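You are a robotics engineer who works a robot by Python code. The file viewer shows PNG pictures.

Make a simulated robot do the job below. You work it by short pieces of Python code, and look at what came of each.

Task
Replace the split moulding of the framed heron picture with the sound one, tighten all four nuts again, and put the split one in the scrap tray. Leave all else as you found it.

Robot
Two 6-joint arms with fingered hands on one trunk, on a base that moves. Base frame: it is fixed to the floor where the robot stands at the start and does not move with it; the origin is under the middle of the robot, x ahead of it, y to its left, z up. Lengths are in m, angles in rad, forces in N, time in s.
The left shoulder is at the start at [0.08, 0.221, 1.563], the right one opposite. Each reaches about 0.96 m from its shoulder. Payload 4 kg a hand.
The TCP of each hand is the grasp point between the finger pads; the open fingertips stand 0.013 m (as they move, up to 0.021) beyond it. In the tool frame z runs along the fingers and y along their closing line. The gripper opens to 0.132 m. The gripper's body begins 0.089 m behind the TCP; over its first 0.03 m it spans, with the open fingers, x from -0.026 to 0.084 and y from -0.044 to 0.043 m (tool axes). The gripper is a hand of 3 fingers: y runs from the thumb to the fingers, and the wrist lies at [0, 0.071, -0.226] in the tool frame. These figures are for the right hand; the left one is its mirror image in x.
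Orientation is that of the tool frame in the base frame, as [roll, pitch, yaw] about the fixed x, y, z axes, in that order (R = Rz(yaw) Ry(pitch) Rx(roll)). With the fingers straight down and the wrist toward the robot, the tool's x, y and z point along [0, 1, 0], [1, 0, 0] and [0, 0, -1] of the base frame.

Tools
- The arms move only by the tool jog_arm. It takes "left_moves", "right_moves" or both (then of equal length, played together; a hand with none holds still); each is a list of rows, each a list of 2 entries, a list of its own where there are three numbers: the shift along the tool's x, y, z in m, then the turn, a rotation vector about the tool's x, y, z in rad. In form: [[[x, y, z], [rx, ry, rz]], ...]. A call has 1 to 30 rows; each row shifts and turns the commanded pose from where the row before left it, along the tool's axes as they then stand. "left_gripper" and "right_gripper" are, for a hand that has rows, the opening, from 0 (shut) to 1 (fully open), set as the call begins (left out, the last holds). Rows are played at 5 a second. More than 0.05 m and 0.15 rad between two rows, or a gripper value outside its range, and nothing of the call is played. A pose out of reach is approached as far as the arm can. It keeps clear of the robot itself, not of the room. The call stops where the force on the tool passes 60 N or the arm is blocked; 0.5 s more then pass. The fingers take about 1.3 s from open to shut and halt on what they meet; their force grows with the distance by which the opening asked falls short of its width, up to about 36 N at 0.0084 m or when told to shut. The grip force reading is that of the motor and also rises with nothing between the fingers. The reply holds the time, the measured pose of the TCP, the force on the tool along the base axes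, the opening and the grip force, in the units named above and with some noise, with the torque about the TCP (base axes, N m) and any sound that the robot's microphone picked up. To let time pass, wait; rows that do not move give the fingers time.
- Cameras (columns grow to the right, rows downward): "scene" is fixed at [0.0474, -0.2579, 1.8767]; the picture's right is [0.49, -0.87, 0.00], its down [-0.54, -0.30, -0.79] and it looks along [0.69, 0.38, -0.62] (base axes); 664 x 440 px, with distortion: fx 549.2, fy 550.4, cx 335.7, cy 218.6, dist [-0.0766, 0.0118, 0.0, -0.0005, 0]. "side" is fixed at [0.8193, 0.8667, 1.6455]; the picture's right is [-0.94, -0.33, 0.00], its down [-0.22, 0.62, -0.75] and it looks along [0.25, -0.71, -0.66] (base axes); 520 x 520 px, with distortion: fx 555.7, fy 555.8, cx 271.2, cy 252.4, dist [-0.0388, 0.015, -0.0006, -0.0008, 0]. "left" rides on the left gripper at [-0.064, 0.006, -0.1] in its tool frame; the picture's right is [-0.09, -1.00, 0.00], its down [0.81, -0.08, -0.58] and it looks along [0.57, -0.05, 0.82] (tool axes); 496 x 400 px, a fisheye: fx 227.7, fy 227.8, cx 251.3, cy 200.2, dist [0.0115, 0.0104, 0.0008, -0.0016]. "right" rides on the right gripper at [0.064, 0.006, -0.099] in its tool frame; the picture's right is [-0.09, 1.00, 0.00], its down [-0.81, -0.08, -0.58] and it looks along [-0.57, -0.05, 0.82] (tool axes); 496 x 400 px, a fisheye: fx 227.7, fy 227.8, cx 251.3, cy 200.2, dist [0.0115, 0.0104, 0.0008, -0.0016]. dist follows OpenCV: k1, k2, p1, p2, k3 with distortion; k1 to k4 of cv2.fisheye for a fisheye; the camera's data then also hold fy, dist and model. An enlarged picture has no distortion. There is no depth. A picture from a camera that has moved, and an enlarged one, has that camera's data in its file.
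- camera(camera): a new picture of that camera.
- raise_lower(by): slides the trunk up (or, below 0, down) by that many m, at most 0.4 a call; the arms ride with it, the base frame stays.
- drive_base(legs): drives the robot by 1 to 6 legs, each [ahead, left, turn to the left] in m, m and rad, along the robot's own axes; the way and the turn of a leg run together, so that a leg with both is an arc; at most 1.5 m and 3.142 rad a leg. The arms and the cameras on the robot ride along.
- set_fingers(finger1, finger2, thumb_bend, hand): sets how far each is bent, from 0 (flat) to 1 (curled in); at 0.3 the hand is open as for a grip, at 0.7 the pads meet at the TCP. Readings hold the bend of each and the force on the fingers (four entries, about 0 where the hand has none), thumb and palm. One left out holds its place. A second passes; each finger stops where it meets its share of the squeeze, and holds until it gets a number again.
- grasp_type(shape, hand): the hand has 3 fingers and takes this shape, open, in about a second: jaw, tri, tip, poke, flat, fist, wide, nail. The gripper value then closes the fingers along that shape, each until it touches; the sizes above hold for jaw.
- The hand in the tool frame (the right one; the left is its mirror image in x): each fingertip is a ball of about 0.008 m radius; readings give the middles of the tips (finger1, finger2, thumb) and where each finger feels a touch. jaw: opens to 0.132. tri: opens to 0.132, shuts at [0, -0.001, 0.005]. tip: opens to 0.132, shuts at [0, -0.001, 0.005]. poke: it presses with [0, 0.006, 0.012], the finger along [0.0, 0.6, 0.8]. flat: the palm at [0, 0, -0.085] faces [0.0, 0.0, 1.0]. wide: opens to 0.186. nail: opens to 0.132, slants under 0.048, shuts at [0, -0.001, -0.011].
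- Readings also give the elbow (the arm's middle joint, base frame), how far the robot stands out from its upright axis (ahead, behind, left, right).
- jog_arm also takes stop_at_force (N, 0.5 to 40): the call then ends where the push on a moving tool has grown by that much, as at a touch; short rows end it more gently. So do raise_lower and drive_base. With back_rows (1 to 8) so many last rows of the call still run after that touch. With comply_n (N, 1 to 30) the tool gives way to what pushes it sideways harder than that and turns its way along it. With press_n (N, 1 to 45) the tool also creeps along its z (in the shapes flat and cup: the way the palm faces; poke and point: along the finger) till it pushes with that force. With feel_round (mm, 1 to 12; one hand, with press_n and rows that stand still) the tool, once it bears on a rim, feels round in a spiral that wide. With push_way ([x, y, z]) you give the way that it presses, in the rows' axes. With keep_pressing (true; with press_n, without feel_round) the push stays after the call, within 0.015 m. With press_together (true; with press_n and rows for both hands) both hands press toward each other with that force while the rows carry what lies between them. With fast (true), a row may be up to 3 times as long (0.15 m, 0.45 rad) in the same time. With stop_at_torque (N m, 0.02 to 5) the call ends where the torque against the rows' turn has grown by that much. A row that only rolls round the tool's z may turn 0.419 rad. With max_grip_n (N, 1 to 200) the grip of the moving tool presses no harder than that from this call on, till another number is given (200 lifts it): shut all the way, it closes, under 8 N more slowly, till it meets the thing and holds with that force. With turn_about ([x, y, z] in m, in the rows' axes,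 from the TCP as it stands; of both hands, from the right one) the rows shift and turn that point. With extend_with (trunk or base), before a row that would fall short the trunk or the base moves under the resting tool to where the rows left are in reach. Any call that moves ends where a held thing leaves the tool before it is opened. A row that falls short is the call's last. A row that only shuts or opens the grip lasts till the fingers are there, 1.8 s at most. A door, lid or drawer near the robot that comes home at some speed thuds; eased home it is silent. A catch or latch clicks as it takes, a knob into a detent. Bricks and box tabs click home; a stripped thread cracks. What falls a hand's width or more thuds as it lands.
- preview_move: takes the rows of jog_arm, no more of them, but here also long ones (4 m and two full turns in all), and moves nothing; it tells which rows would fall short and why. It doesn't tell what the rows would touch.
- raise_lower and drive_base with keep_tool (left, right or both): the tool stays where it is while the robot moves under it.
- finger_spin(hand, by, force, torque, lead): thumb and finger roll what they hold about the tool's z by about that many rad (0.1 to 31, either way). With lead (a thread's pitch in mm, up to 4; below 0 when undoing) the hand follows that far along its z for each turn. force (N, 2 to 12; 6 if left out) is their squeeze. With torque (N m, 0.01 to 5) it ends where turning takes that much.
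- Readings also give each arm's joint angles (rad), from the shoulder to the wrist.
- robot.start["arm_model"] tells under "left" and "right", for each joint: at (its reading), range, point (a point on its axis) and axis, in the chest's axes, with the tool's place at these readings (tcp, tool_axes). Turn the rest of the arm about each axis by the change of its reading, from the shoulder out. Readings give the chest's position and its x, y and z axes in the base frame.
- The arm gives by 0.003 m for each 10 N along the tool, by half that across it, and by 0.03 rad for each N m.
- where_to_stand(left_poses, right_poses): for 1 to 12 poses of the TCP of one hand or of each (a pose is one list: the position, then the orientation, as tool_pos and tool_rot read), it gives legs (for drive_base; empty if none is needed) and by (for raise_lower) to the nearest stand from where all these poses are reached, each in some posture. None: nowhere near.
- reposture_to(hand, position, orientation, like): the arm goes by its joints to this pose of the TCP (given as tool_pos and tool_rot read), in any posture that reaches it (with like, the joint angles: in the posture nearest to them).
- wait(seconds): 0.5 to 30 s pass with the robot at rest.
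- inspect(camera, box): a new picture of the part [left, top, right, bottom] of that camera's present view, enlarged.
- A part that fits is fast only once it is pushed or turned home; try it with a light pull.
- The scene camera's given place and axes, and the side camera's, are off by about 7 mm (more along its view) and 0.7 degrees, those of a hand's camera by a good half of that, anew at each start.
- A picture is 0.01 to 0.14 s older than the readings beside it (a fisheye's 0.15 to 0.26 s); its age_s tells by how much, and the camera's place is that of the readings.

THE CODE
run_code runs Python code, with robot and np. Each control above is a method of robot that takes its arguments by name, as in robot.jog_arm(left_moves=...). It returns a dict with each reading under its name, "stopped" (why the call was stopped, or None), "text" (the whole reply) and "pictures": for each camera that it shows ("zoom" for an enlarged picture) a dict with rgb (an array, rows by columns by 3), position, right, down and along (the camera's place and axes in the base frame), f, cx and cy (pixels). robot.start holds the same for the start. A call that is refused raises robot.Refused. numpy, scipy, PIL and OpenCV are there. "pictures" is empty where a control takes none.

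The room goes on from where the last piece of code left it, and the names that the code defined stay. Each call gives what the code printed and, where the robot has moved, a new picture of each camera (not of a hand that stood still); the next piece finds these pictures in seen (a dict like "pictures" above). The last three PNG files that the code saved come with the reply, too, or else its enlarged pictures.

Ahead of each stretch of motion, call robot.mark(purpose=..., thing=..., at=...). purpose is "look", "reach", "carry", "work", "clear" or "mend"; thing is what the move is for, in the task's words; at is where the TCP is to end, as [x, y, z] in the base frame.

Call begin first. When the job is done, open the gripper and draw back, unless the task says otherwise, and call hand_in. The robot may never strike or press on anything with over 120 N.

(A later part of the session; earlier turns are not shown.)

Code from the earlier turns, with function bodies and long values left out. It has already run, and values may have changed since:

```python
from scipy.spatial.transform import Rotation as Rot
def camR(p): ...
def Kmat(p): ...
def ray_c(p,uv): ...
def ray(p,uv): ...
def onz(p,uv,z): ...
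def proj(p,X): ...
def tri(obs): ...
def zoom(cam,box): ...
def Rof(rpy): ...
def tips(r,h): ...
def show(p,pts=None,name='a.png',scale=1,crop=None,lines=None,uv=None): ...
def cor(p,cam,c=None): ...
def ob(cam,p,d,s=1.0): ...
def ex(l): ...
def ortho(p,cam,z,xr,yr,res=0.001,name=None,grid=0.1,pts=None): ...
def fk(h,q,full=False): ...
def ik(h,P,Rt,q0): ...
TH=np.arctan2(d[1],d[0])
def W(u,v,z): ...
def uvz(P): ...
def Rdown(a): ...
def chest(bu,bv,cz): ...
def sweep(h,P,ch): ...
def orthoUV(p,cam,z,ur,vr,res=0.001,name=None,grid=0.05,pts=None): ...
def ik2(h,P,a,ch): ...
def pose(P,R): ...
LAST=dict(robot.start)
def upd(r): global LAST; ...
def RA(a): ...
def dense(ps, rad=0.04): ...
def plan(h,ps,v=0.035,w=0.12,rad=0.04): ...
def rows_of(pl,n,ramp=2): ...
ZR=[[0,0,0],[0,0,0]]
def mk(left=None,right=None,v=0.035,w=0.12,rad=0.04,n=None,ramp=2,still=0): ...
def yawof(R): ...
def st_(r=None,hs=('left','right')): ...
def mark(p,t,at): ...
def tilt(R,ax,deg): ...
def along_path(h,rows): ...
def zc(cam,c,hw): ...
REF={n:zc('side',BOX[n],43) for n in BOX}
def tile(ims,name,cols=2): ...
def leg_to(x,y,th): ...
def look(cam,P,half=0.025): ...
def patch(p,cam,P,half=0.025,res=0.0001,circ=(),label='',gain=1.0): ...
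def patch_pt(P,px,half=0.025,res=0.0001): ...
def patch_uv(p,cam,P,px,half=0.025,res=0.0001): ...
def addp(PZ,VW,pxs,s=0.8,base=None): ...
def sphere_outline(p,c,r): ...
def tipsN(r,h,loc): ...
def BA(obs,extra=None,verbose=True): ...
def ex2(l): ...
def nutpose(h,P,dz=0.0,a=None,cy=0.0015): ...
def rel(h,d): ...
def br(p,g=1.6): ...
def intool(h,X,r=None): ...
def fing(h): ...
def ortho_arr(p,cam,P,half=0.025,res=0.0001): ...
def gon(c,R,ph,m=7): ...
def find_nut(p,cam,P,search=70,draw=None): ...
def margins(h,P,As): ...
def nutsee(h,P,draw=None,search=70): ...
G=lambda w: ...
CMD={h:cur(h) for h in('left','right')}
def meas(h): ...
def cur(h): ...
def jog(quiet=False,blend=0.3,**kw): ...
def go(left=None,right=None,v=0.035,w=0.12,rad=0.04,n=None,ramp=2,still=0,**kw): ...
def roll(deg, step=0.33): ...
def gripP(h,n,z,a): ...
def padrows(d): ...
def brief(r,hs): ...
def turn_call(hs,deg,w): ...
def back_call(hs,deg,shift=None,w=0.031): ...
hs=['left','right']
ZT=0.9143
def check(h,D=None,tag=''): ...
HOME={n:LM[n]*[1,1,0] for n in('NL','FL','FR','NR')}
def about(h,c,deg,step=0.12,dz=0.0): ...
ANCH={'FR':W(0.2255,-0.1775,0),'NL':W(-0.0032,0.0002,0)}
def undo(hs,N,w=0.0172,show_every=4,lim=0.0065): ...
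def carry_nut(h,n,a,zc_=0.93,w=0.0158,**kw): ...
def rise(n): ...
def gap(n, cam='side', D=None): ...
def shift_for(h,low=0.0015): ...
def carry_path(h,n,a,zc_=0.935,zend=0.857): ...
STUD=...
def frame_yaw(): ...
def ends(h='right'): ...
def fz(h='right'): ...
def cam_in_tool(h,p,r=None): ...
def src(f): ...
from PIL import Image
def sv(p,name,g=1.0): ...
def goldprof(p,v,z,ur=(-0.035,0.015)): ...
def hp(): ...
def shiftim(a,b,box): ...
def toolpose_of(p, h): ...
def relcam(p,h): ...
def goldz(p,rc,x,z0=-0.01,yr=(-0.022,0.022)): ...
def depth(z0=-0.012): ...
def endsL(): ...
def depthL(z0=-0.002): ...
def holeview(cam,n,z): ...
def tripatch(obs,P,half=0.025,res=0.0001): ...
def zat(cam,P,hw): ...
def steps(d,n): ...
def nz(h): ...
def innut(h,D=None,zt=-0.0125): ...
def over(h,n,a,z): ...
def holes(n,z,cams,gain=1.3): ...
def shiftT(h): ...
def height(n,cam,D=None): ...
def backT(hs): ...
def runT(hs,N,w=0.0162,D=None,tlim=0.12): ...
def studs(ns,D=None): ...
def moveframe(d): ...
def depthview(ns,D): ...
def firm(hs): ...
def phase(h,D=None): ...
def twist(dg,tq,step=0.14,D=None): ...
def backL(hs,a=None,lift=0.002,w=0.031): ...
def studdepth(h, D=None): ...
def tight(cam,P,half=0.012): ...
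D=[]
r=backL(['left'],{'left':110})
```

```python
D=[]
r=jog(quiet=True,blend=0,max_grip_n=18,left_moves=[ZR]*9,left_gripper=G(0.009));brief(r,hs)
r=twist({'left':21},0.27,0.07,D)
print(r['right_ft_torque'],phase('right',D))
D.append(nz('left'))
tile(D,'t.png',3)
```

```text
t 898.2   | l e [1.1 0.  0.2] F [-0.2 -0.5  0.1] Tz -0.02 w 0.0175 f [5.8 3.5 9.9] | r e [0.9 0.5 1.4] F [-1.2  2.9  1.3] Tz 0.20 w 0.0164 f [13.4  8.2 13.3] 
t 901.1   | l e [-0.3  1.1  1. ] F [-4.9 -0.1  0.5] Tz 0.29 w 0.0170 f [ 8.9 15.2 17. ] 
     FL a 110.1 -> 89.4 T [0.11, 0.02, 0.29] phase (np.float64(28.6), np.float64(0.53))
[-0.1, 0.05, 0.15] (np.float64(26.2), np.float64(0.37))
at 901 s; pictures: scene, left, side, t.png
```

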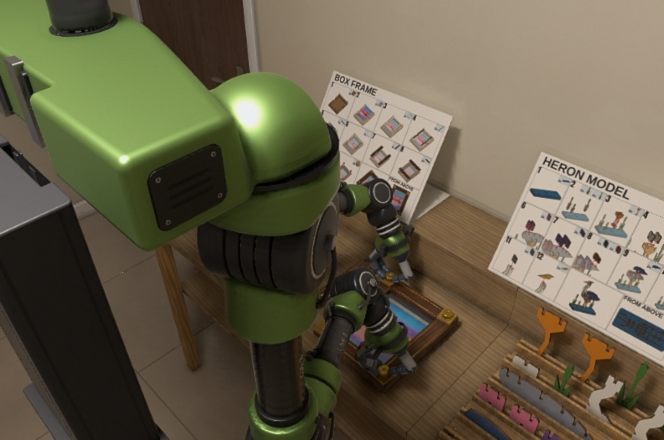

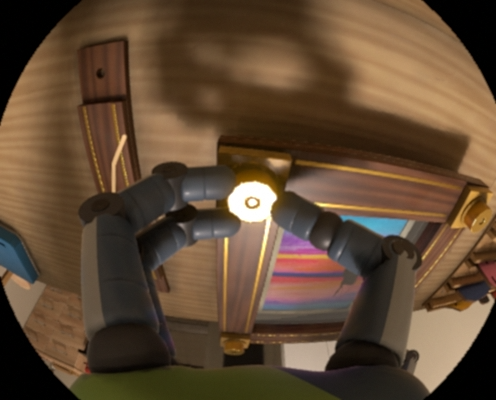

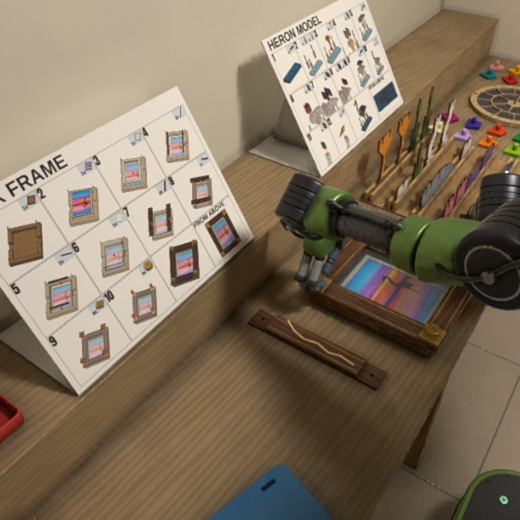

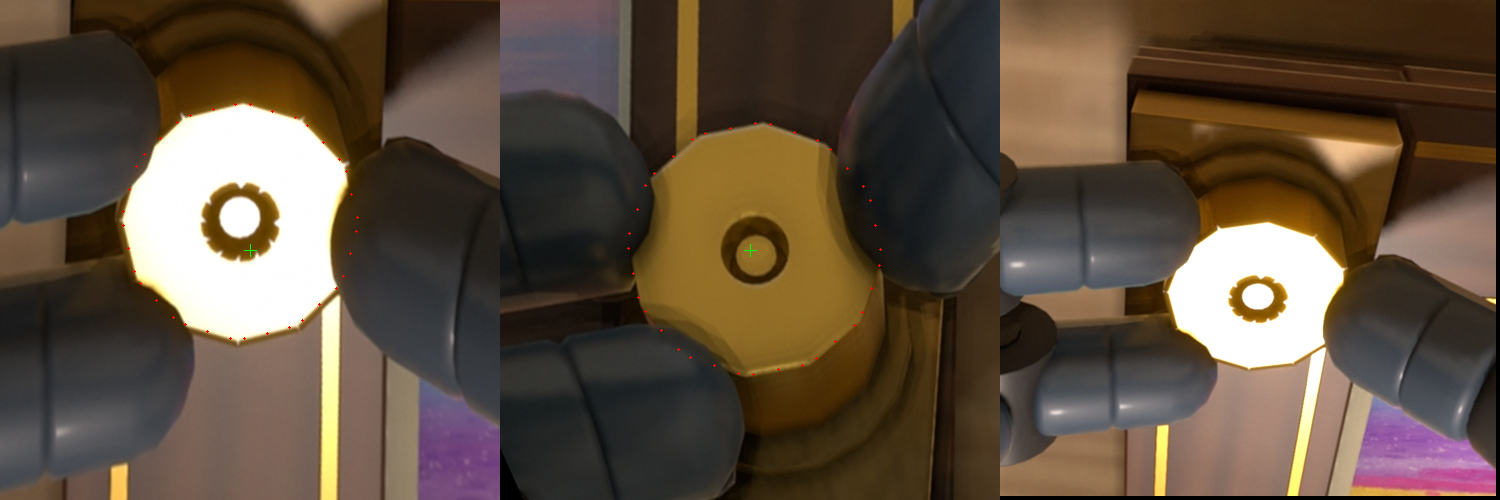

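```python
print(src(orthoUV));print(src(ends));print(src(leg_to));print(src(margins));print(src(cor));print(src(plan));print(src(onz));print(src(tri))
print(HOME)
print(LAST['text'])
sv(REF['scene'],'a.png',1.2)
sv(REF['side'],'b.png',1.2)
```

```text
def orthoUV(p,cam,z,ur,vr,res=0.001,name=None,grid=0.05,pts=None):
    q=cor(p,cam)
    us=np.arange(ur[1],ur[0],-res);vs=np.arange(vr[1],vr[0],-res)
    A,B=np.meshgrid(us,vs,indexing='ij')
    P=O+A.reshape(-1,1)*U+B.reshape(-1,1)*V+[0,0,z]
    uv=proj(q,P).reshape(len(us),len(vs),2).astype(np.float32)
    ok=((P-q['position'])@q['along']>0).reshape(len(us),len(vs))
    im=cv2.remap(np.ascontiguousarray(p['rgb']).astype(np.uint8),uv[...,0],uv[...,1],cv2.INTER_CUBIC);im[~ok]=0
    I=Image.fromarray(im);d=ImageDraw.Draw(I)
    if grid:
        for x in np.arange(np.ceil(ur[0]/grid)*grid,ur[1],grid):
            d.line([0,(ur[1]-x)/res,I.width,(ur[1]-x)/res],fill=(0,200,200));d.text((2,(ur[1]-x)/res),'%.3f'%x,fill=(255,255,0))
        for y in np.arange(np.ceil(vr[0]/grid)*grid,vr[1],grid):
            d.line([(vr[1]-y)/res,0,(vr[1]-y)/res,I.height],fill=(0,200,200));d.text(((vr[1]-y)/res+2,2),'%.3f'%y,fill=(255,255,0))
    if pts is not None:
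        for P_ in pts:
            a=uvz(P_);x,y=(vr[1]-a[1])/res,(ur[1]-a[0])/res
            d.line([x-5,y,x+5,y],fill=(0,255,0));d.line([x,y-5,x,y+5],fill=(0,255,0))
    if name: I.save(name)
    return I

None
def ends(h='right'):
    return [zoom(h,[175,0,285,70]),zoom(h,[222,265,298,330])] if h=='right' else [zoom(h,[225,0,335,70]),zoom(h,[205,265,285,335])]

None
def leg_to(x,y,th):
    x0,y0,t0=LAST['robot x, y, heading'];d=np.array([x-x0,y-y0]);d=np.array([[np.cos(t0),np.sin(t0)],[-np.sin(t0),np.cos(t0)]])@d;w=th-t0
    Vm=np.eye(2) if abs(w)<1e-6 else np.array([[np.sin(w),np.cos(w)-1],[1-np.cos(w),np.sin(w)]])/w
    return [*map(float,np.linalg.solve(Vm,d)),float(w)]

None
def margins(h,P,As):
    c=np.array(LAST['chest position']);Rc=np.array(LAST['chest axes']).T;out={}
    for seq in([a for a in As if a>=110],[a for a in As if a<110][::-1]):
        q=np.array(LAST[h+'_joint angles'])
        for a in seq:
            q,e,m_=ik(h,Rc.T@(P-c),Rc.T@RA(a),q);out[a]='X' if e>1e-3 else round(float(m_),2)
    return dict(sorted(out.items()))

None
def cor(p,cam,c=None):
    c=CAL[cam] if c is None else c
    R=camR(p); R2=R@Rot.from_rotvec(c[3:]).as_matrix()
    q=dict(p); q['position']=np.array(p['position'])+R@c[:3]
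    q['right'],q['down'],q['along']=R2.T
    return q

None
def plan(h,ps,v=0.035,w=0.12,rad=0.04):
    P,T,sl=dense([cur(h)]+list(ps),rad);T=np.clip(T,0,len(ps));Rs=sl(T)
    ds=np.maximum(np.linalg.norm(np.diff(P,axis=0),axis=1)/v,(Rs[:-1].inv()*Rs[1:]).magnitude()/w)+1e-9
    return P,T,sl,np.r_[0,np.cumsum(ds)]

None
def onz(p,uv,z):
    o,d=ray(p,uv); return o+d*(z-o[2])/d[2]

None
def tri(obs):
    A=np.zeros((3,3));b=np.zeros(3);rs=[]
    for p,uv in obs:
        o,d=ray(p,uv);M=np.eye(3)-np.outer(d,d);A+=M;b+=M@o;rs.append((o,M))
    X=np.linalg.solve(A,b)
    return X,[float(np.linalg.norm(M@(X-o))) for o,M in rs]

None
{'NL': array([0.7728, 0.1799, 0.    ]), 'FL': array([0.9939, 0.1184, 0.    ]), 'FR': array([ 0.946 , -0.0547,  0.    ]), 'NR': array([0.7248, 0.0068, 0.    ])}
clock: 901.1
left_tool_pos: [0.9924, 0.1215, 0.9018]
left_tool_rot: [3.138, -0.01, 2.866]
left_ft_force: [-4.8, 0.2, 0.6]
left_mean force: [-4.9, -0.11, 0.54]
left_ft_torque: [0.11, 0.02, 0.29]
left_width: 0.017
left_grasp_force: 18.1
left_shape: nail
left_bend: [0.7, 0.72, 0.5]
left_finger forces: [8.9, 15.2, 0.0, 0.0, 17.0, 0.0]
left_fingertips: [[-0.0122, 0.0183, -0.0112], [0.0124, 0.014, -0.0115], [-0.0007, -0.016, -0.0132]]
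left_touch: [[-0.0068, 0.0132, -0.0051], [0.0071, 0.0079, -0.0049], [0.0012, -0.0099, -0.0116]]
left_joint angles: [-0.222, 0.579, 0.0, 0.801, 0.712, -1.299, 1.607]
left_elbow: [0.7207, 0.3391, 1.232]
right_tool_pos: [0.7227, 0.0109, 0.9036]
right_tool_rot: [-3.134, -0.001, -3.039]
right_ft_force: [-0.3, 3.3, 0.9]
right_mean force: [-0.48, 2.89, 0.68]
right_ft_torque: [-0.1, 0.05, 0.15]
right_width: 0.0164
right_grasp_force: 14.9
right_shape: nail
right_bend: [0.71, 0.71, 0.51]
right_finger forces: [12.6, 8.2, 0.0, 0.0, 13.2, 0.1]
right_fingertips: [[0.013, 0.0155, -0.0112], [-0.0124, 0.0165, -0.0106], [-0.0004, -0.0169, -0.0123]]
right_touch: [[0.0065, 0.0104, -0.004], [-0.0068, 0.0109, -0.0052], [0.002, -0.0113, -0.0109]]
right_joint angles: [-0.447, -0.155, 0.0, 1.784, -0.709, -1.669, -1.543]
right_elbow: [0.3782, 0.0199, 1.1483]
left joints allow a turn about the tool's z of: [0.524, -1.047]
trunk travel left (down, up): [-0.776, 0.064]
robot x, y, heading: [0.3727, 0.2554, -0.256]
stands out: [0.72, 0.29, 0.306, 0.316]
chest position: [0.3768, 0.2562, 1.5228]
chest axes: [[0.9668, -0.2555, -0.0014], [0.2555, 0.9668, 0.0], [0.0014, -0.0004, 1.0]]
at 901 s; pictures: a.png, b.png
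```

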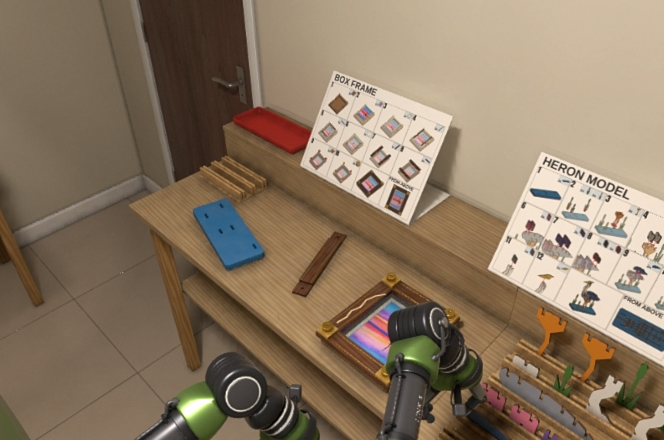

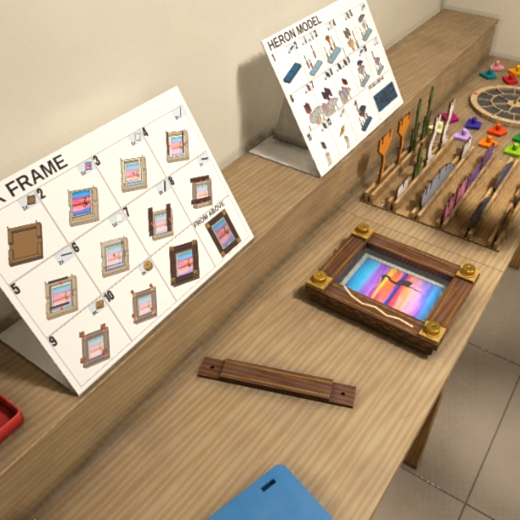

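```python
p=zoom('side',[240,270,400,430])
A=orthoUV(p,'side',0.856,(0.0,0.33),(0.05,0.17),res=0.0004,grid=0.02)
B=orthoUV(REF['scene'],'scene',1.01,(0.30,0.56),(0.44,0.90),res=0.0006,grid=0.05)
p2=zoom('side',[0,370,90,460])
C=orthoUV(p2,'side',1.01,(0.30,0.50),(0.44,0.64),res=0.0006,grid=0.05)
A.save('a.png');tile([B,C],'b.png')
Image.fromarray(p2['rgb']).save('c.png')
```

```text
at 901 s; pictures: a.png, b.png, c.png
```

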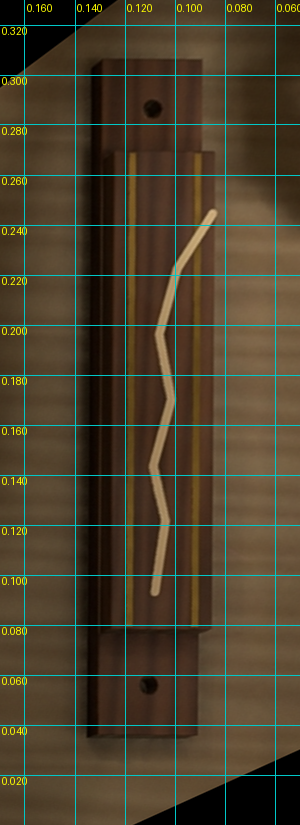

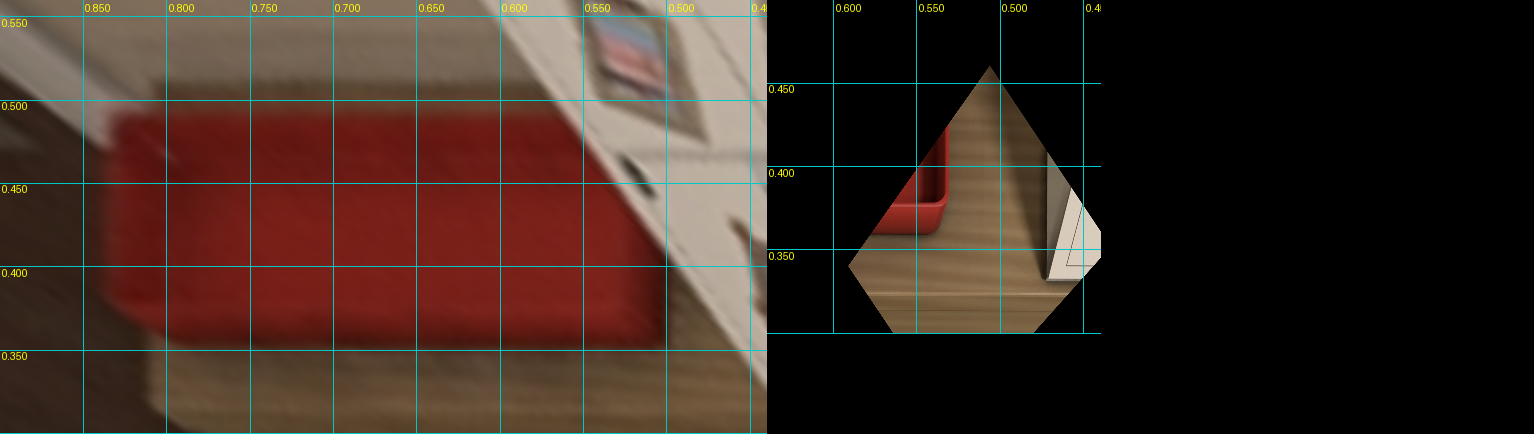

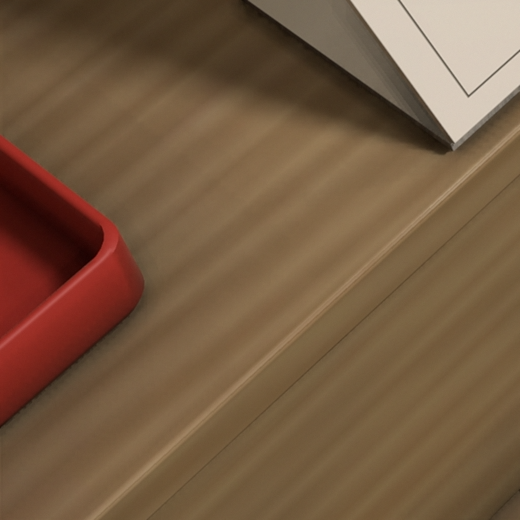

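```python
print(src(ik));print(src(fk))
print(robot.start['arm_model']['left'])
x0,y0,t0=LAST['robot x, y, heading'];print('base uv',uvz([x0,y0,0]),np.degrees(t0),TH)
TRAY=W(0.433,0.683,1.005)
def rpy(R): return list(map(float,Rot.from_matrix(R).as_euler('xyz')))
for a in (180,0):
    try:
        r=robot.where_to_stand(left_poses=[list(map(float,TRAY))+rpy(RA(a)),list(map(float,TRAY+[0,0,0.07]))+rpy(RA(a))]);print(a,r['text'])
    except Exception as e: print(a,e)
```

```text
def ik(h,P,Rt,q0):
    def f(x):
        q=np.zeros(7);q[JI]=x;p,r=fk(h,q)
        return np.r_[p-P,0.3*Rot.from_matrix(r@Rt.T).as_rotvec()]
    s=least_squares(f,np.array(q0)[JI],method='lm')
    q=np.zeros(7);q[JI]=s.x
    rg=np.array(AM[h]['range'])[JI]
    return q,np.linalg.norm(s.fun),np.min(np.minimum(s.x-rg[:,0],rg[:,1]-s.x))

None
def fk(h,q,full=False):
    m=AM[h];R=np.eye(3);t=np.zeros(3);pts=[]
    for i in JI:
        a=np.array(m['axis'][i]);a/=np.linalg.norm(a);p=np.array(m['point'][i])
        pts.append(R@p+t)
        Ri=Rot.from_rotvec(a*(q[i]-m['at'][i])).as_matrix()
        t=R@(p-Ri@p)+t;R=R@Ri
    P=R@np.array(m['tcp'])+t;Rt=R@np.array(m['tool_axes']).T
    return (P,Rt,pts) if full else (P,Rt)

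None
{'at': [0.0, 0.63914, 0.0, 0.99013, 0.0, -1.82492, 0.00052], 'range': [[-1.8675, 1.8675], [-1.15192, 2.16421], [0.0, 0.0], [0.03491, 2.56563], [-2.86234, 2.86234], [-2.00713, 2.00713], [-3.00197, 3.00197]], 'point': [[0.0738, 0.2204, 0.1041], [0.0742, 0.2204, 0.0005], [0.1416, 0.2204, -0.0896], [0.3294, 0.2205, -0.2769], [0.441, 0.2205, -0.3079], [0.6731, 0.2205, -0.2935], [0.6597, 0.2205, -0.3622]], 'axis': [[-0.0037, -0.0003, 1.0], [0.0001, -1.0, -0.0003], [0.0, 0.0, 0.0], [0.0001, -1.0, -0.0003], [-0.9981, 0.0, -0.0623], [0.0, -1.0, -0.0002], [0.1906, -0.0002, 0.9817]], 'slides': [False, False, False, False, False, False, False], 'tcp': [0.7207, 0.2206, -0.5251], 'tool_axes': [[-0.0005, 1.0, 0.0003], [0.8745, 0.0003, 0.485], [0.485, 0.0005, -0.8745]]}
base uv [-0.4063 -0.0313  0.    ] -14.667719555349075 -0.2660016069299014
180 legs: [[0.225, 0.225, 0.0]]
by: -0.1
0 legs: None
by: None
at 901 s; pictures: scene, side
```

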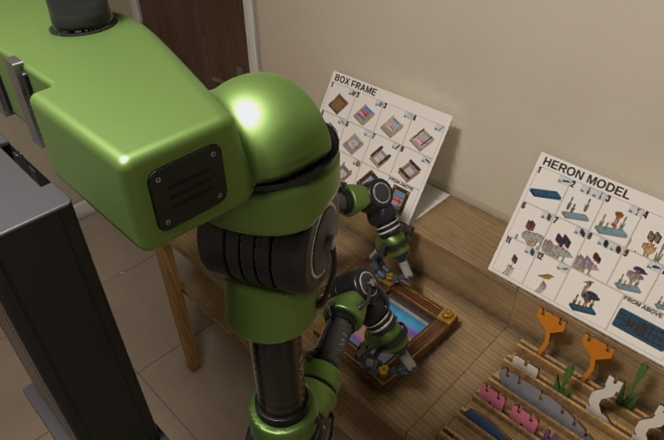

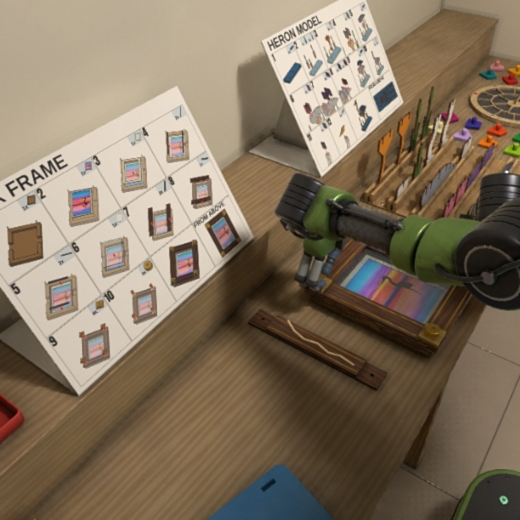

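```python
def chest_of(u,v,dh,cz):
    Rc=Rot.from_euler('z',TH+np.radians(dh)).as_matrix();return W(u,v,cz)+Rc@[0.004,0,0],Rc
def ikat(h,st,P,R,q0):
    c,Rc=chest_of(*st);return ik(h,Rc.T@(P-c),Rc.T@R,q0)
q0=np.array([0.2,0.579,0,0.8,0.0,-1.3,2.7])
for cz in (1.523,1.45,1.40):
  for u in (-0.405,-0.375):
    for dh in (0,-15):
      s=''
      for v in (0.2,0.25,0.3,0.35,0.4,0.45):
        res=[ikat('left',(u,v,dh,cz),TRAY+[0,0,dz],RA(180),q0) for dz in(0,0.06)]
        s+=' | v%.2f '%v+' '.join('X%.0f'%(e*1e3) if e>1e-3 else '%.2f(el %.2f)'%(m,q[3]) for q,e,m in res[:1])+' '+('X' if res[1][1]>1e-3 else '%.2f'%res[1][2])
      print(cz,u,dh,s)
```

```text
1.523 -0.405 0  | v0.20 X62 X | v0.25 X49 X | v0.30 X39 X | v0.35 X31 X | v0.40 X26 X | v0.45 X24 X
1.523 -0.405 -15  | v0.20 X31 X | v0.25 X16 0.37 | v0.30 X3 0.23 | v0.35 0.18(el 0.51) 0.13 | v0.40 0.06(el 0.64) 0.03 | v0.45 -0.05(el 0.69) -0.06
1.523 -0.375 0  | v0.20 X40 X | v0.25 X27 X | v0.30 X16 0.21 | v0.35 X8 0.08 | v0.40 X3 -0.02 | v0.45 -0.11(el 0.21) -0.12
1.523 -0.375 -15  | v0.20 X9 0.44 | v0.25 0.41(el 0.50) 0.32 | v0.30 0.27(el 0.71) 0.21 | v0.35 0.16(el 0.83) 0.12 | v0.40 0.05(el 0.91) 0.03 | v0.45 -0.06(el 0.95) -0.07
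1.45 -0.405 0  | v0.20 X41 X | v0.25 X28 X | v0.30 X17 X | v0.35 X9 0.07 | v0.40 X4 -0.03 | v0.45 X2 -0.12
1.45 -0.405 -15  | v0.20 X9 0.40 | v0.25 0.34(el 0.50) 0.27 | v0.30 0.22(el 0.72) 0.18 | v0.35 0.12(el 0.84) 0.09 | v0.40 0.02(el 0.91) 0.01 | v0.45 -0.07(el 0.95) -0.07
1.45 -0.375 0  | v0.20 X18 X | v0.25 X5 0.24 | v0.30 0.19(el 0.50) 0.14 | v0.35 0.08(el 0.65) 0.05 | v0.40 -0.02(el 0.72) -0.04 | v0.45 -0.12(el 0.75) -0.12
1.45 -0.375 -15  | v0.20 0.42(el 0.62) 0.35 | v0.25 0.30(el 0.83) 0.26 | v0.30 0.20(el 0.96) 0.17 | v0.35 0.11(el 1.05) 0.09 | v0.40 0.02(el 1.11) 0.01 | v0.45 -0.07(el 1.14) -0.07
1.4 -0.405 0  | v0.20 X30 X | v0.25 X16 X | v0.30 X6 0.14 | v0.35 0.08(el 0.37) 0.05 | v0.40 -0.02(el 0.52) -0.04 | v0.45 -0.12(el 0.56) -0.12
1.4 -0.405 -15  | v0.20 0.35(el 0.38) 0.34 | v0.25 0.28(el 0.70) 0.24 | v0.30 0.18(el 0.85) 0.15 | v0.35 0.09(el 0.95) 0.07 | v0.40 0.01(el 1.02) -0.00 | v0.45 -0.07(el 1.05) -0.08
1.4 -0.375 0  | v0.20 X7 0.32 | v0.25 0.25(el 0.51) 0.20 | v0.30 0.14(el 0.70) 0.11 | v0.35 0.05(el 0.80) 0.03 | v0.40 -0.03(el 0.86) -0.04 | v0.45 -0.12(el 0.88) -0.12
1.4 -0.375 -15  | v0.20 0.36(el 0.78) 0.31 | v0.25 0.26(el 0.95) 0.23 | v0.30 0.17(el 1.07) 0.15 | v0.35 0.09(el 1.15) 0.07 | v0.40 0.01(el 1.20) -0.01 | v0.45 -0.07(el 1.23) -0.08
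at 901 s; pictures: none, as the robot has not moved
```

```python
for cz in (1.523,1.48):
  for u in (-0.42,-0.405,):
    for dh in (-15,-20,-25,-30):
      s=''
      for v in (0.2,0.25,0.3,0.35,0.4):
        res=[ikat('left',(u,v,dh,cz),TRAY+[0,0,dz],RA(180),q0) for dz in(0,0.06)]
        s+=' | v%.2f '%v+' '.join('X%.0f'%(e*1e3) if e>1e-3 else '%.2f(el %.2f)'%(m,q[3]) for q,e,m in res[:1])+' '+('X' if res[1][1]>1e-3 else '%.2f'%res[1][2])
      print(cz,u,dh,s)
pa=zoom('side',[400,400,520,520]);pb=zoom('right',[200,0,440,130])
tile([Image.fromarray(pa['rgb']),Image.fromarray(pb['rgb'])],'a.png')
pc=zoom('scene',[0,180,330,440]);Image.fromarray(pc['rgb']).save('b.png')
print(pa['rgb'].shape,pb['rgb'].shape)
print(robot.start['text'] if 'text' in robot.start else robot.start.keys())
```

```text
1.523 -0.42 -15  | v0.20 X42 X | v0.25 X27 X | v0.30 X14 0.26 | v0.35 X5 0.14 | v0.40 0.08(el 0.38) 0.03
1.523 -0.42 -20  | v0.20 X34 X | v0.25 X18 0.24 | v0.30 X5 0.26 | v0.35 0.21(el 0.48) 0.15 | v0.40 0.09(el 0.63) 0.05
1.523 -0.42 -25  | v0.20 X28 X | v0.25 X11 0.40 | v0.30 0.37(el 0.41) 0.27 | v0.35 0.23(el 0.65) 0.17 | v0.40 0.11(el 0.76) 0.08
1.523 -0.42 -30  | v0.20 X24 X | v0.25 X6 0.41 | v0.30 0.38(el 0.56) 0.30 | v0.35 0.25(el 0.74) 0.20 | v0.40 0.14(el 0.85) 0.10
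1.523 -0.405 -15  | v0.20 X31 X | v0.25 X16 0.37 | v0.30 X3 0.23 | v0.35 0.18(el 0.51) 0.13 | v0.40 0.06(el 0.64) 0.03
1.523 -0.405 -20  | v0.20 X23 X | v0.25 X7 0.36 | v0.30 0.33(el 0.50) 0.24 | v0.35 0.19(el 0.68) 0.14 | v0.40 0.08(el 0.78) 0.05
1.523 -0.405 -25  | v0.20 X17 0.29 | v0.25 0.18(el 0.21) 0.37 | v0.30 0.33(el 0.64) 0.26 | v0.35 0.21(el 0.79) 0.17 | v0.40 0.10(el 0.88) 0.07
1.523 -0.405 -30  | v0.20 X13 0.43 | v0.25 0.42(el 0.45) 0.39 | v0.30 0.36(el 0.72) 0.29 | v0.35 0.24(el 0.87) 0.19 | v0.40 0.13(el 0.96) 0.10
1.48 -0.42 -15  | v0.20 X28 X | v0.25 X13 0.34 | v0.30 0.18(el 0.21) 0.21 | v0.35 0.15(el 0.56) 0.11 | v0.40 0.04(el 0.67) 0.02
1.48 -0.42 -20  | v0.20 X20 X | v0.25 X4 0.33 | v0.30 0.28(el 0.55) 0.22 | v0.35 0.16(el 0.72) 0.13 | v0.40 0.06(el 0.81) 0.04
1.48 -0.42 -25  | v0.20 X14 0.28 | v0.25 0.36(el 0.39) 0.34 | v0.30 0.29(el 0.68) 0.24 | v0.35 0.18(el 0.83) 0.15 | v0.40 0.08(el 0.91) 0.06
1.48 -0.42 -30  | v0.20 X10 0.44 | v0.25 0.44(el 0.53) 0.36 | v0.30 0.31(el 0.76) 0.26 | v0.35 0.21(el 0.90) 0.17 | v0.40 0.11(el 0.99) 0.08
1.48 -0.405 -15  | v0.20 X17 X | v0.25 X2 0.30 | v0.30 0.25(el 0.59) 0.20 | v0.35 0.14(el 0.74) 0.10 | v0.40 0.04(el 0.82) 0.02
1.48 -0.405 -20  | v0.20 X10 0.44 | v0.25 0.39(el 0.50) 0.31 | v0.30 0.26(el 0.73) 0.21 | v0.35 0.16(el 0.85) 0.12 | v0.40 0.06(el 0.93) 0.04
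1.48 -0.405 -25  | v0.20 X4 0.44 | v0.25 0.40(el 0.63) 0.33 | v0.30 0.28(el 0.82) 0.23 | v0.35 0.18(el 0.94) 0.14 | v0.40 0.08(el 1.02) 0.06
1.48 -0.405 -30  | v0.20 0.23(el 0.26) 0.46 | v0.25 0.42(el 0.70) 0.35 | v0.30 0.31(el 0.88) 0.26 | v0.35 0.20(el 1.00) 0.17 | v0.40 0.11(el 1.08) 0.08
(520, 520, 3) (496, 496, 3)
clock: 0.0
left_tool_pos: [0.7292, 0.221, 1.0332]
left_tool_rot: [2.643, 0.001, 1.569]
left_ft_force: [0.2, -0.4, 1.1]
left_ft_torque: [0.04, 0.0, -0.02]
left_width: 0.1319
left_grasp_force: 0.1
left_shape: jaw
left_bend: [0.3, 0.3, 0.3]
left_finger forces: [0.0, 0.0, 0.0, 0.0, 0.0, 0.0]
left_fingertips: [[-0.0117, 0.0735, 0.0052], [0.0121, 0.0746, 0.0052], [0.0004, -0.0739, 0.0044]]
left_joint angles: [0.0, 0.639, 0.0, 0.99, 0.0, -1.826, 0.0]
left_elbow: [0.3347, 0.219, 1.2833]
right_tool_pos: [0.6231, -0.1225, 0.9812]
right_tool_rot: [-3.14, 0.0, 1.572]
right_ft_force: [-0.2, -0.9, 1.2]
right_ft_torque: [-0.03, -0.02, 0.03]
right_width: 0.1319
right_grasp_force: 0.0
right_shape: jaw
right_bend: [0.3, 0.3, 0.3]
right_finger forces: [0.1, 0.0, 0.1, 0.0, 0.0, 0.0]
right_fingertips: [[0.0119, 0.0741, 0.0054], [-0.0124, 0.0742, 0.0054], [0.0001, -0.0748, 0.0042]]
right_joint angles: [-0.157, 0.787, 0.0, 0.552, 0.112, -2.025, 0.171]
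right_elbow: [0.3704, -0.1723, 1.3249]
trunk travel left (down, up): [-0.816, 0.024]
robot x, y, heading: [-0.0002, 0.0033, -0.003]
stands out: [0.807, 0.29, 0.293, 0.302]
chest position: [0.0058, 0.0008, 1.5635]
chest axes: [[1.0, 0.0, -0.0037], [0.0, 1.0, -0.0003], [0.0037, 0.0003, 1.0]]
at 901 s; pictures: a.png, b.png
```

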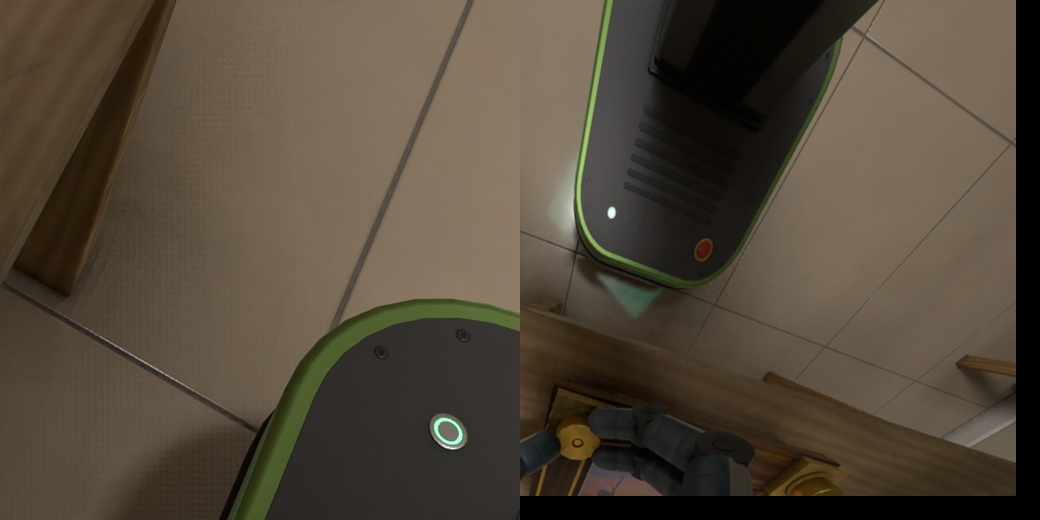

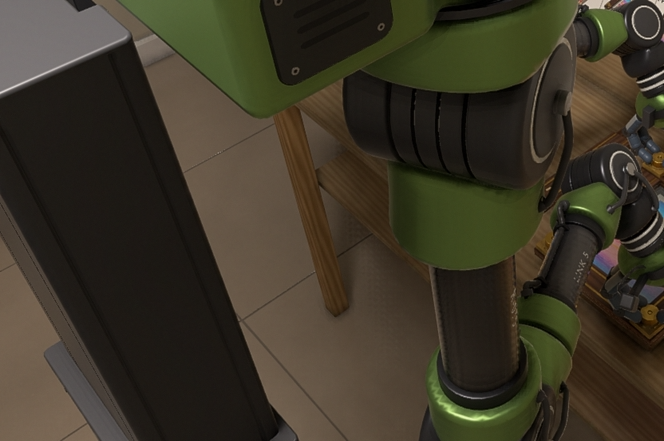

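```python
X,res=tri([(cor(pa,'side'),(448,431)),(cor(pb,'right'),(611-520,213))]);print(uvz(X),res)
zb=X[2]
for q_ in [(224,519),(260,440),(300,365),(335,325),(380,303),(430,298),(480,303),(519,311)]: print('side rim',uvz(onz(cor(pa,'side'),q_,zb)))
for q_ in [(603,0),(578,160),(576,210),(590,248),(640,272),(690,287),(720,275),(760,215),(800,140)]: print('right rim',uvz(onz(cor(pb,'right'),(q_[0]-520,q_[1]),zb)))
print('leg side',uvz(onz(cor(pa,'side'),(70,295),0)),'leg scene',uvz(onz(cor(pc,'scene'),(335,314),0)),uvz(onz(cor(pc,'scene'),(347,305),0)),'leg right',uvz(onz(cor(pb,'right'),(765-520,375),0)),uvz(onz(cor(pb,'right'),(958-520,360),0)))
```

```text
[-0.2519 -0.1648  0.2497] [0.00033052097564173976, 0.0003305209756418526]
side rim [-0.1599 -0.0417  0.2497]
side rim [-0.1612 -0.0975  0.2497]
side rim [-0.1653 -0.1552  0.2497]
side rim [-0.1746 -0.1918  0.2497]
side rim [-0.193  -0.2212  0.2497]
side rim [-0.2176 -0.2417  0.2497]
side rim [-0.2441 -0.2556  0.2497]
side rim [-0.2655 -0.2638  0.2497]
right rim [-0.5007 -0.2722  0.2497]
right rim [-0.3122 -0.269   0.2497]
right rim [-0.233  -0.2531  0.2497]
right rim [-0.1733 -0.1974  0.2497]
right rim [-0.1628 -0.0415  0.2497]
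right rim [-0.171   0.1191  0.2497]
right rim [-0.2199  0.1878  0.2497]
right rim [-0.3528  0.2082  0.2497]
right rim [-0.4743  0.2061  0.2497]
leg side [-0.0136 -0.2622  0.    ] leg scene [-0.0072  0.8091  0.    ] [0.0299 0.8103 0.    ] leg right [0.0111 0.7876 0.    ] [-0.3006  1.6243  0.    ]
at 901 s; pictures: none, as the robot has not moved
```

```python
SPLP=W(0.171,0.110,0.8635)
Pl,Rl=CMD['left'];Pr,Rr=CMD['right']
PARK=W(-0.09,-0.22,1.04)
print(margins('right',PARK,[111,120]),margins('left',SPLP+[0,0,0.08],[90]),margins('left',SPLP,[90]))
mark('clear','nuts',SPLP+[0,0,0.078])
kw=mk(left=[(Pl+[0,0,0.05],Rl),(SPLP+[0,0,0.078],RA(89.6))],right=[(Pr+[0,0,0.07],Rr),(PARK,RA(120))],v=0.028,rad=0.03)
kw={k:[ZR,ZR]+v+[ZR] for k,v in kw.items()}
print(len(kw['left_moves']))
print(robot.preview_move(**kw)['text'][:400])
r=jog(blend=0,left_gripper=G(0.034),right_gripper=G(0.034),**kw)
mark('reach','split moulding',SPLP)
r=upd(robot.grasp_type(shape='jaw',hand='left'));st_(r)
```

```text
{111: 0.07, 120: 0.18} {90: 0.39} {90: 0.59}
12
every row is in reach
left fingertips at the last pose, as now bent (base frame): [[0.984, 0.255, 0.953], [0.96, 0.257, 0.954], [0.963, 0.225, 0.955]]
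right fingertips at the last pose, as now bent (base frame): [[0.613, 0.003, 1.051], [0.636, 0.009, 1.051], [0.633, -0.025, 1.052]]
   track err mm [ 0.6  1.9 -0.5] rot [-0.003 -0.     0.004]
   track err mm [1.3 0.1 0.7] rot [ 0.003 -0.001  0.008]
t 905.2 stopped None
  left uvz [0.1716 0.1119 0.941 ] a 89.39 tilt [0.     0.0026] F [0.0, 0.5, -0.4] T [0.02, 0.0, -0.02] w 0.0336 g 0.0
  right uvz [-0.0887 -0.2199  1.0407] a 119.54 tilt [ 0.0021 -0.0018] F [1.0, -0.1, -0.5] T [0.01, -0.01, -0.03] w 0.0345 g 0.0
t 906.1 stopped None
  left uvz [0.1713 0.1116 0.9412] a 89.39 tilt [0.     0.0026] F [-0.1, 0.6, 0.3] T [0.0, -0.02, 0.02] w 0.1304 g 0.0
  right uvz [-0.0889 -0.2199  1.0409] a 119.54 tilt [ 0.0049 -0.0025] F [-0.4, -0.7, -0.2] T [0.01, 0.01, 0.02] w 0.0345 g 0.1
at 906 s; pictures: scene, right, left, side
```

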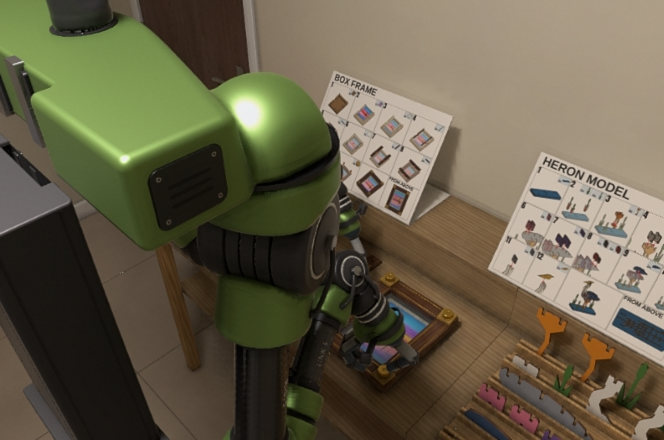

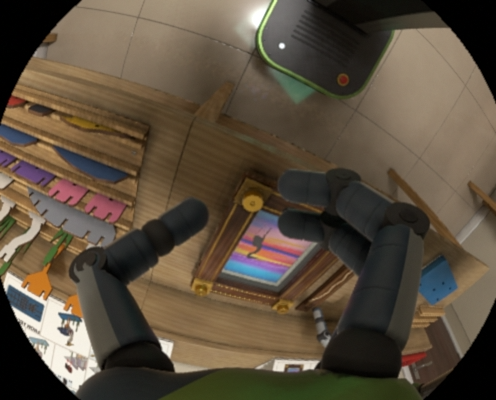

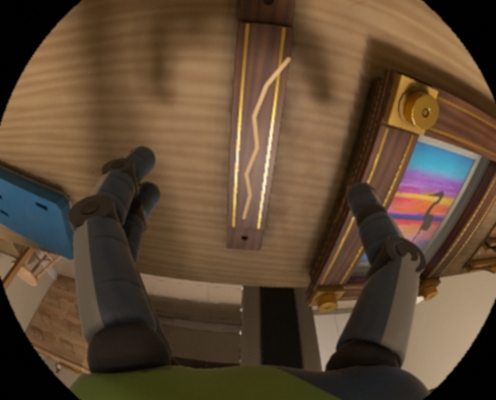

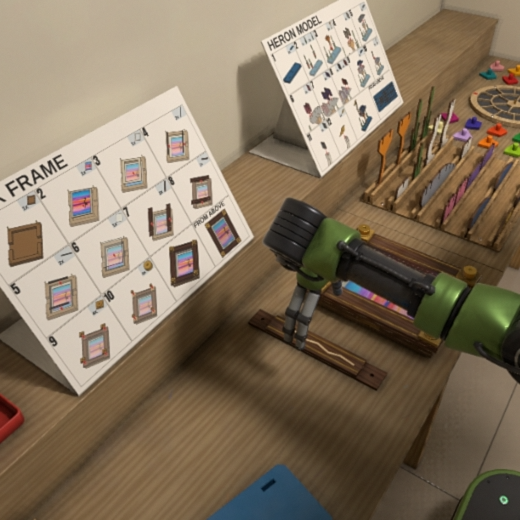

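```python
p=robot.camera(camera='left')['pictures']['left']
A=orthoUV(p,'left',0.862,(0.02,0.32),(0.0,0.18),res=0.0004,grid=0.02,pts=[meas('left')[0]]);A.save('a.png')
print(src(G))
```

```text
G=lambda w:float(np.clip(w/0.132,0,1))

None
at 906 s; pictures: a.png
```

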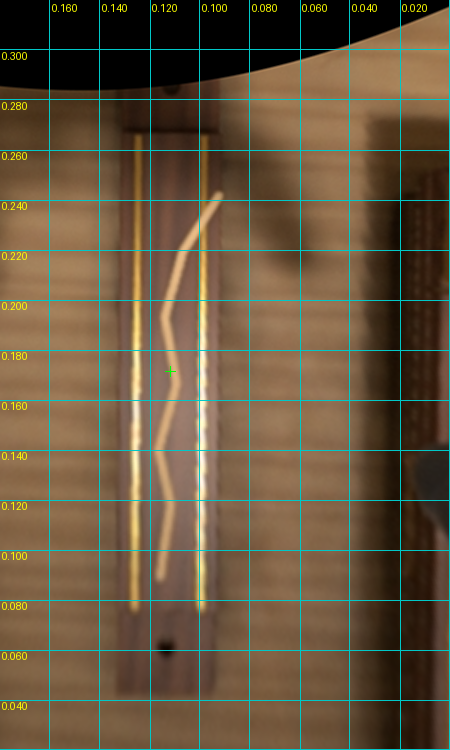

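```python
SPLP=W(0.171,0.111,0.8635)
r=go(left=[(SPLP*[1,1,0]+[0,0,0.875],RA(89.7))],v=0.025,blend=0,left_gripper=G(0.055))
r=jog(left_moves=[[[0,0,0.003],[0,0,0]]]*5,stop_at_force=2,blend=0)
print(r['left_fingertips'],r['left_finger forces'])
```

```text
track err mm [ 1.4  0.4 -1.1] rot [-0.003 -0.     0.005]
t 907.9 stopped None
  left uvz [0.1724 0.1114 0.8739] a 89.39 tilt [0.     0.0026] F [0.1, 0.6, 1.0] T [0.01, -0.01, -0.02] w 0.0538 g 0.1
   track err mm [-0.   2.5  4.7] rot [-0.003 -0.     0.005]
t 909.5 stopped stopped in row 5 (left hand): the force on the tool changed by as much as was asked; the commanded pose now lies on the row's line, as far along as the tool got
  left uvz [0.171  0.1135 0.8647] a 89.39 tilt [0.     0.0026] F [-0.5, 1.3, 0.9] T [-0.05, 0.05, 0.0] w 0.0552 g 0.1
[[-0.0122, 0.0359, 0.0052], [0.012, 0.0357, 0.0052], [-0.0002, -0.0366, 0.0045]] [0.1, 0.0, 0.0, 0.0, 1.1, 0.0]
at 910 s; pictures: scene, left, side
```

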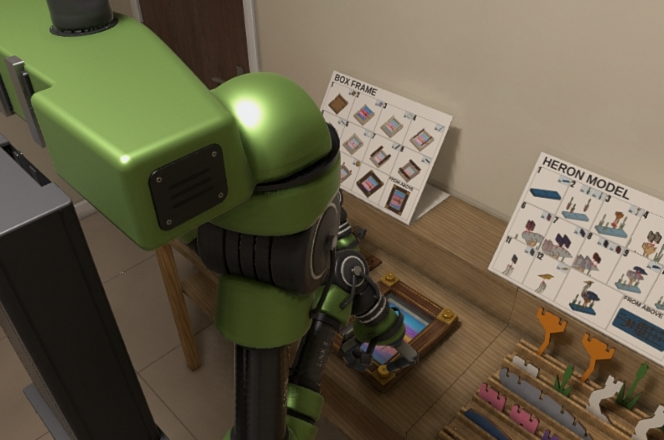

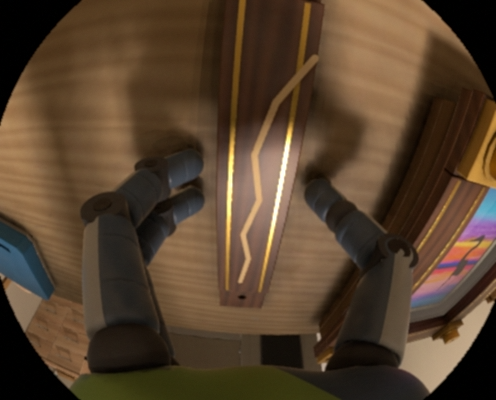

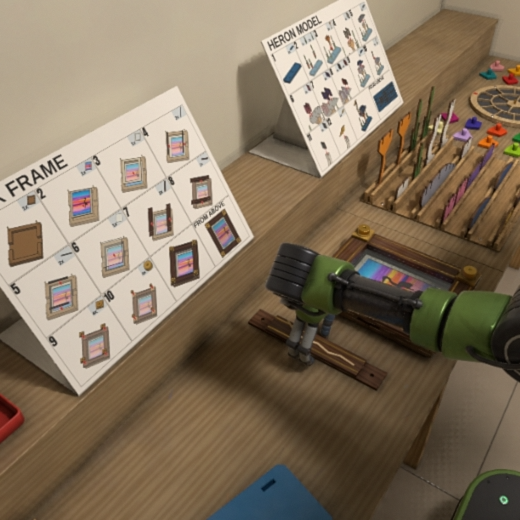

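```python
r=jog(left_moves=[[[0,0,0.001],[0,0,0]]]+[ZR]*9,left_gripper=0.0,max_grip_n=20,blend=0)
print(r['left_fingertips'],r['left_finger forces'],r['left_touch'])
```

```text
track err mm [ 0.3 -1.4  0.4] rot [-0.002 -0.     0.   ]
t 911.6 stopped None
  left uvz [0.1712 0.1121 0.8641] a 89.39 tilt [0.     0.0046] F [-0.4, -0.6, 1.9] T [0.03, -0.02, 0.04] w 0.0375 g 20.0
[[-0.0107, 0.0248, 0.0058], [0.0117, 0.0251, 0.0048], [-0.0005, -0.0258, 0.003]] [9.9, 11.3, 0.0, 0.0, 19.4, 0.0] [[-0.0117, 0.0198, 0.0049], [0.0107, 0.0203, 0.0058], [-0.0002, -0.0209, 0.004]]
at 912 s; pictures: scene, left, side
```

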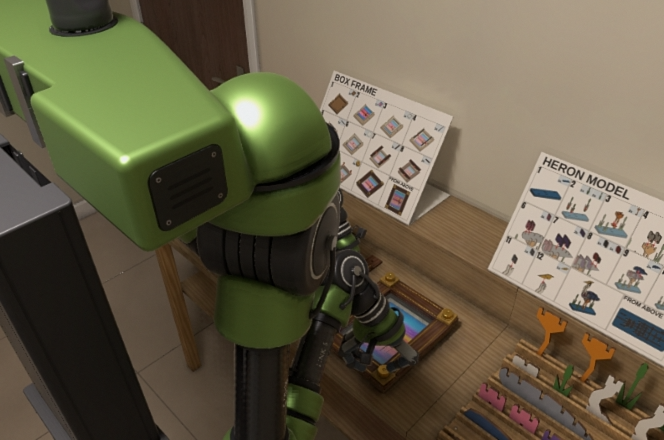

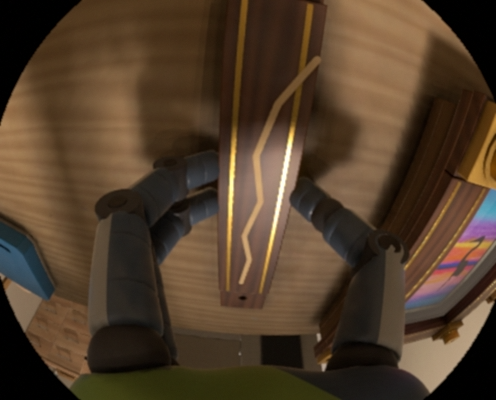

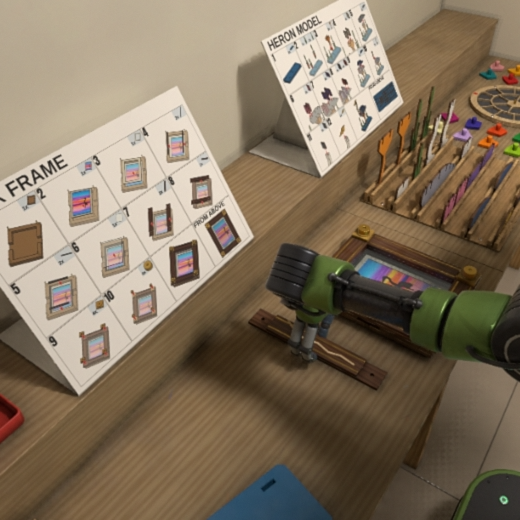

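```python
ST=(-0.385,0.29,-20)
x0,y0,t0=LAST['robot x, y, heading'];B0=np.array([x0,y0,0]);R0=Rot.from_euler('z',t0).as_matrix()
B1=W(ST[0],ST[1],0);t1=TH+np.radians(ST[2]);R1=Rot.from_euler('z',t1).as_matrix()
APP=W(0.33,0.68,1.07);RAPP=RA(174)
Ppre=B0+R0@R1.T@(APP-B1);Rpre=R0@R1.T@RAPP
print(uvz(Ppre),yawof(Rpre))
for P_,R_ in ((APP,RAPP),(TRAY+[0,0,0.04],RA(180)),(TRAY,RA(180)),(TRAY,RA(183))):
    q,e,m=ikat('left',(*ST,1.523),P_,R_,q0);print(np.round(q,2),round(e,4),round(m,2))
P,R=CMD['left']
path=[(P+[0,0,0.10],R),(W(0.16,0.33,1.05),RA(138)),(Ppre,Rpre)]
kw=mk(left=path,v=0.03,w=0.11,rad=0.06,ramp=3)
print(len(kw['left_moves']));pv=robot.preview_move(**kw);print(pv['text'][:500])
leg=leg_to(B1[0],B1[1],t1);print(leg)
```

```text
[0.1261 0.585  1.07  ] 194.57304986543215
[ 0.76  0.48  0.    1.45  0.33 -1.32  2.64] 0.0 0.36
[ 0.69  0.78  0.    0.86  0.26 -0.99  2.73] 0.0 0.27
[ 0.69  0.8   0.    0.7   0.29 -0.86  2.68] 0.0 0.32
[ 0.69  0.79  0.    0.71  0.24 -0.85  2.76] 0.0 0.24
24
every row is in reach
left fingertips at the last pose, as now bent (base frame): [[1.022, 0.721, 1.063], [1.021, 0.697, 1.063], [1.073, 0.709, 1.065]]
[-0.03344731252638707, 0.3220429279995909, -0.3590674573287673]
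at 912 s; pictures: scene, side
```

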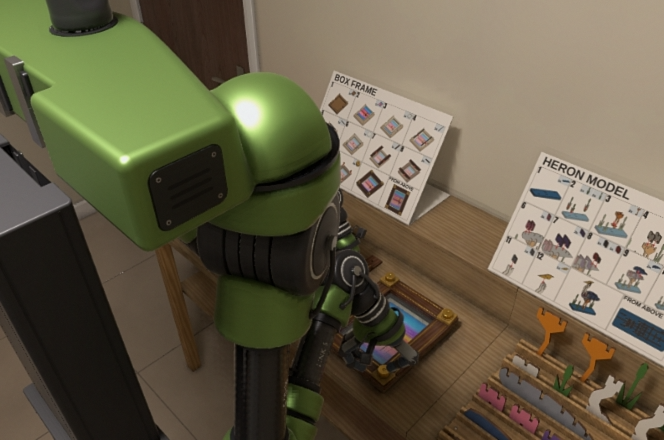

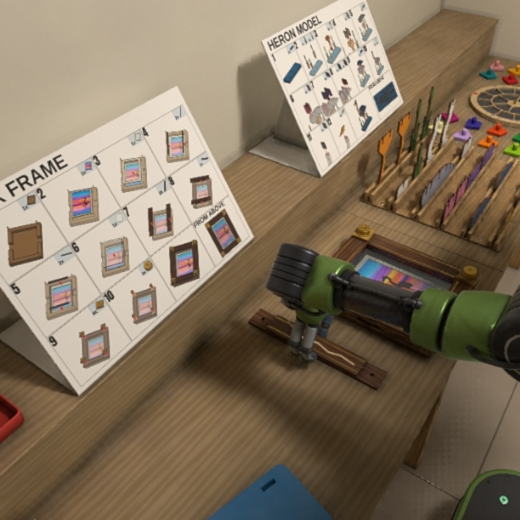

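```python
mark('carry','split moulding',TRAY)
r=jog(blend=0,right_moves=[ZR]*len(kw['left_moves']),right_gripper=1.0,**kw)
print(r['left_finger forces'],r['left_touch'])
```

```text
track err mm [-1.6 -1.4 -2.6] rot [ 0.001  0.006 -0.   ]
   track err mm [1.5 0.3 0.8] rot [ 0.005 -0.001  0.008]
t 917.8 stopped None
  left uvz [0.1245 0.5836 1.0674] a 194.60 tilt [ 0.0021 -0.0057] F [-0.7, 0.6, -0.4] T [-0.01, -0.01, -0.02] w 0.0375 g 19.4
  right uvz [-0.0885 -0.2197  1.0408] a 119.54 tilt [ 0.0031 -0.0035] F [0.4, 0.5, 0.4] T [0.02, 0.01, -0.01] w 0.1318 g 0.1
[9.2, 9.1, 0.0, 0.1, 18.3, 0.1] [[-0.0114, 0.0187, 0.0053], [0.011, 0.0189, 0.0046], [-0.0005, -0.0205, 0.0028]]
at 918 s; pictures: scene, right, left, side
```

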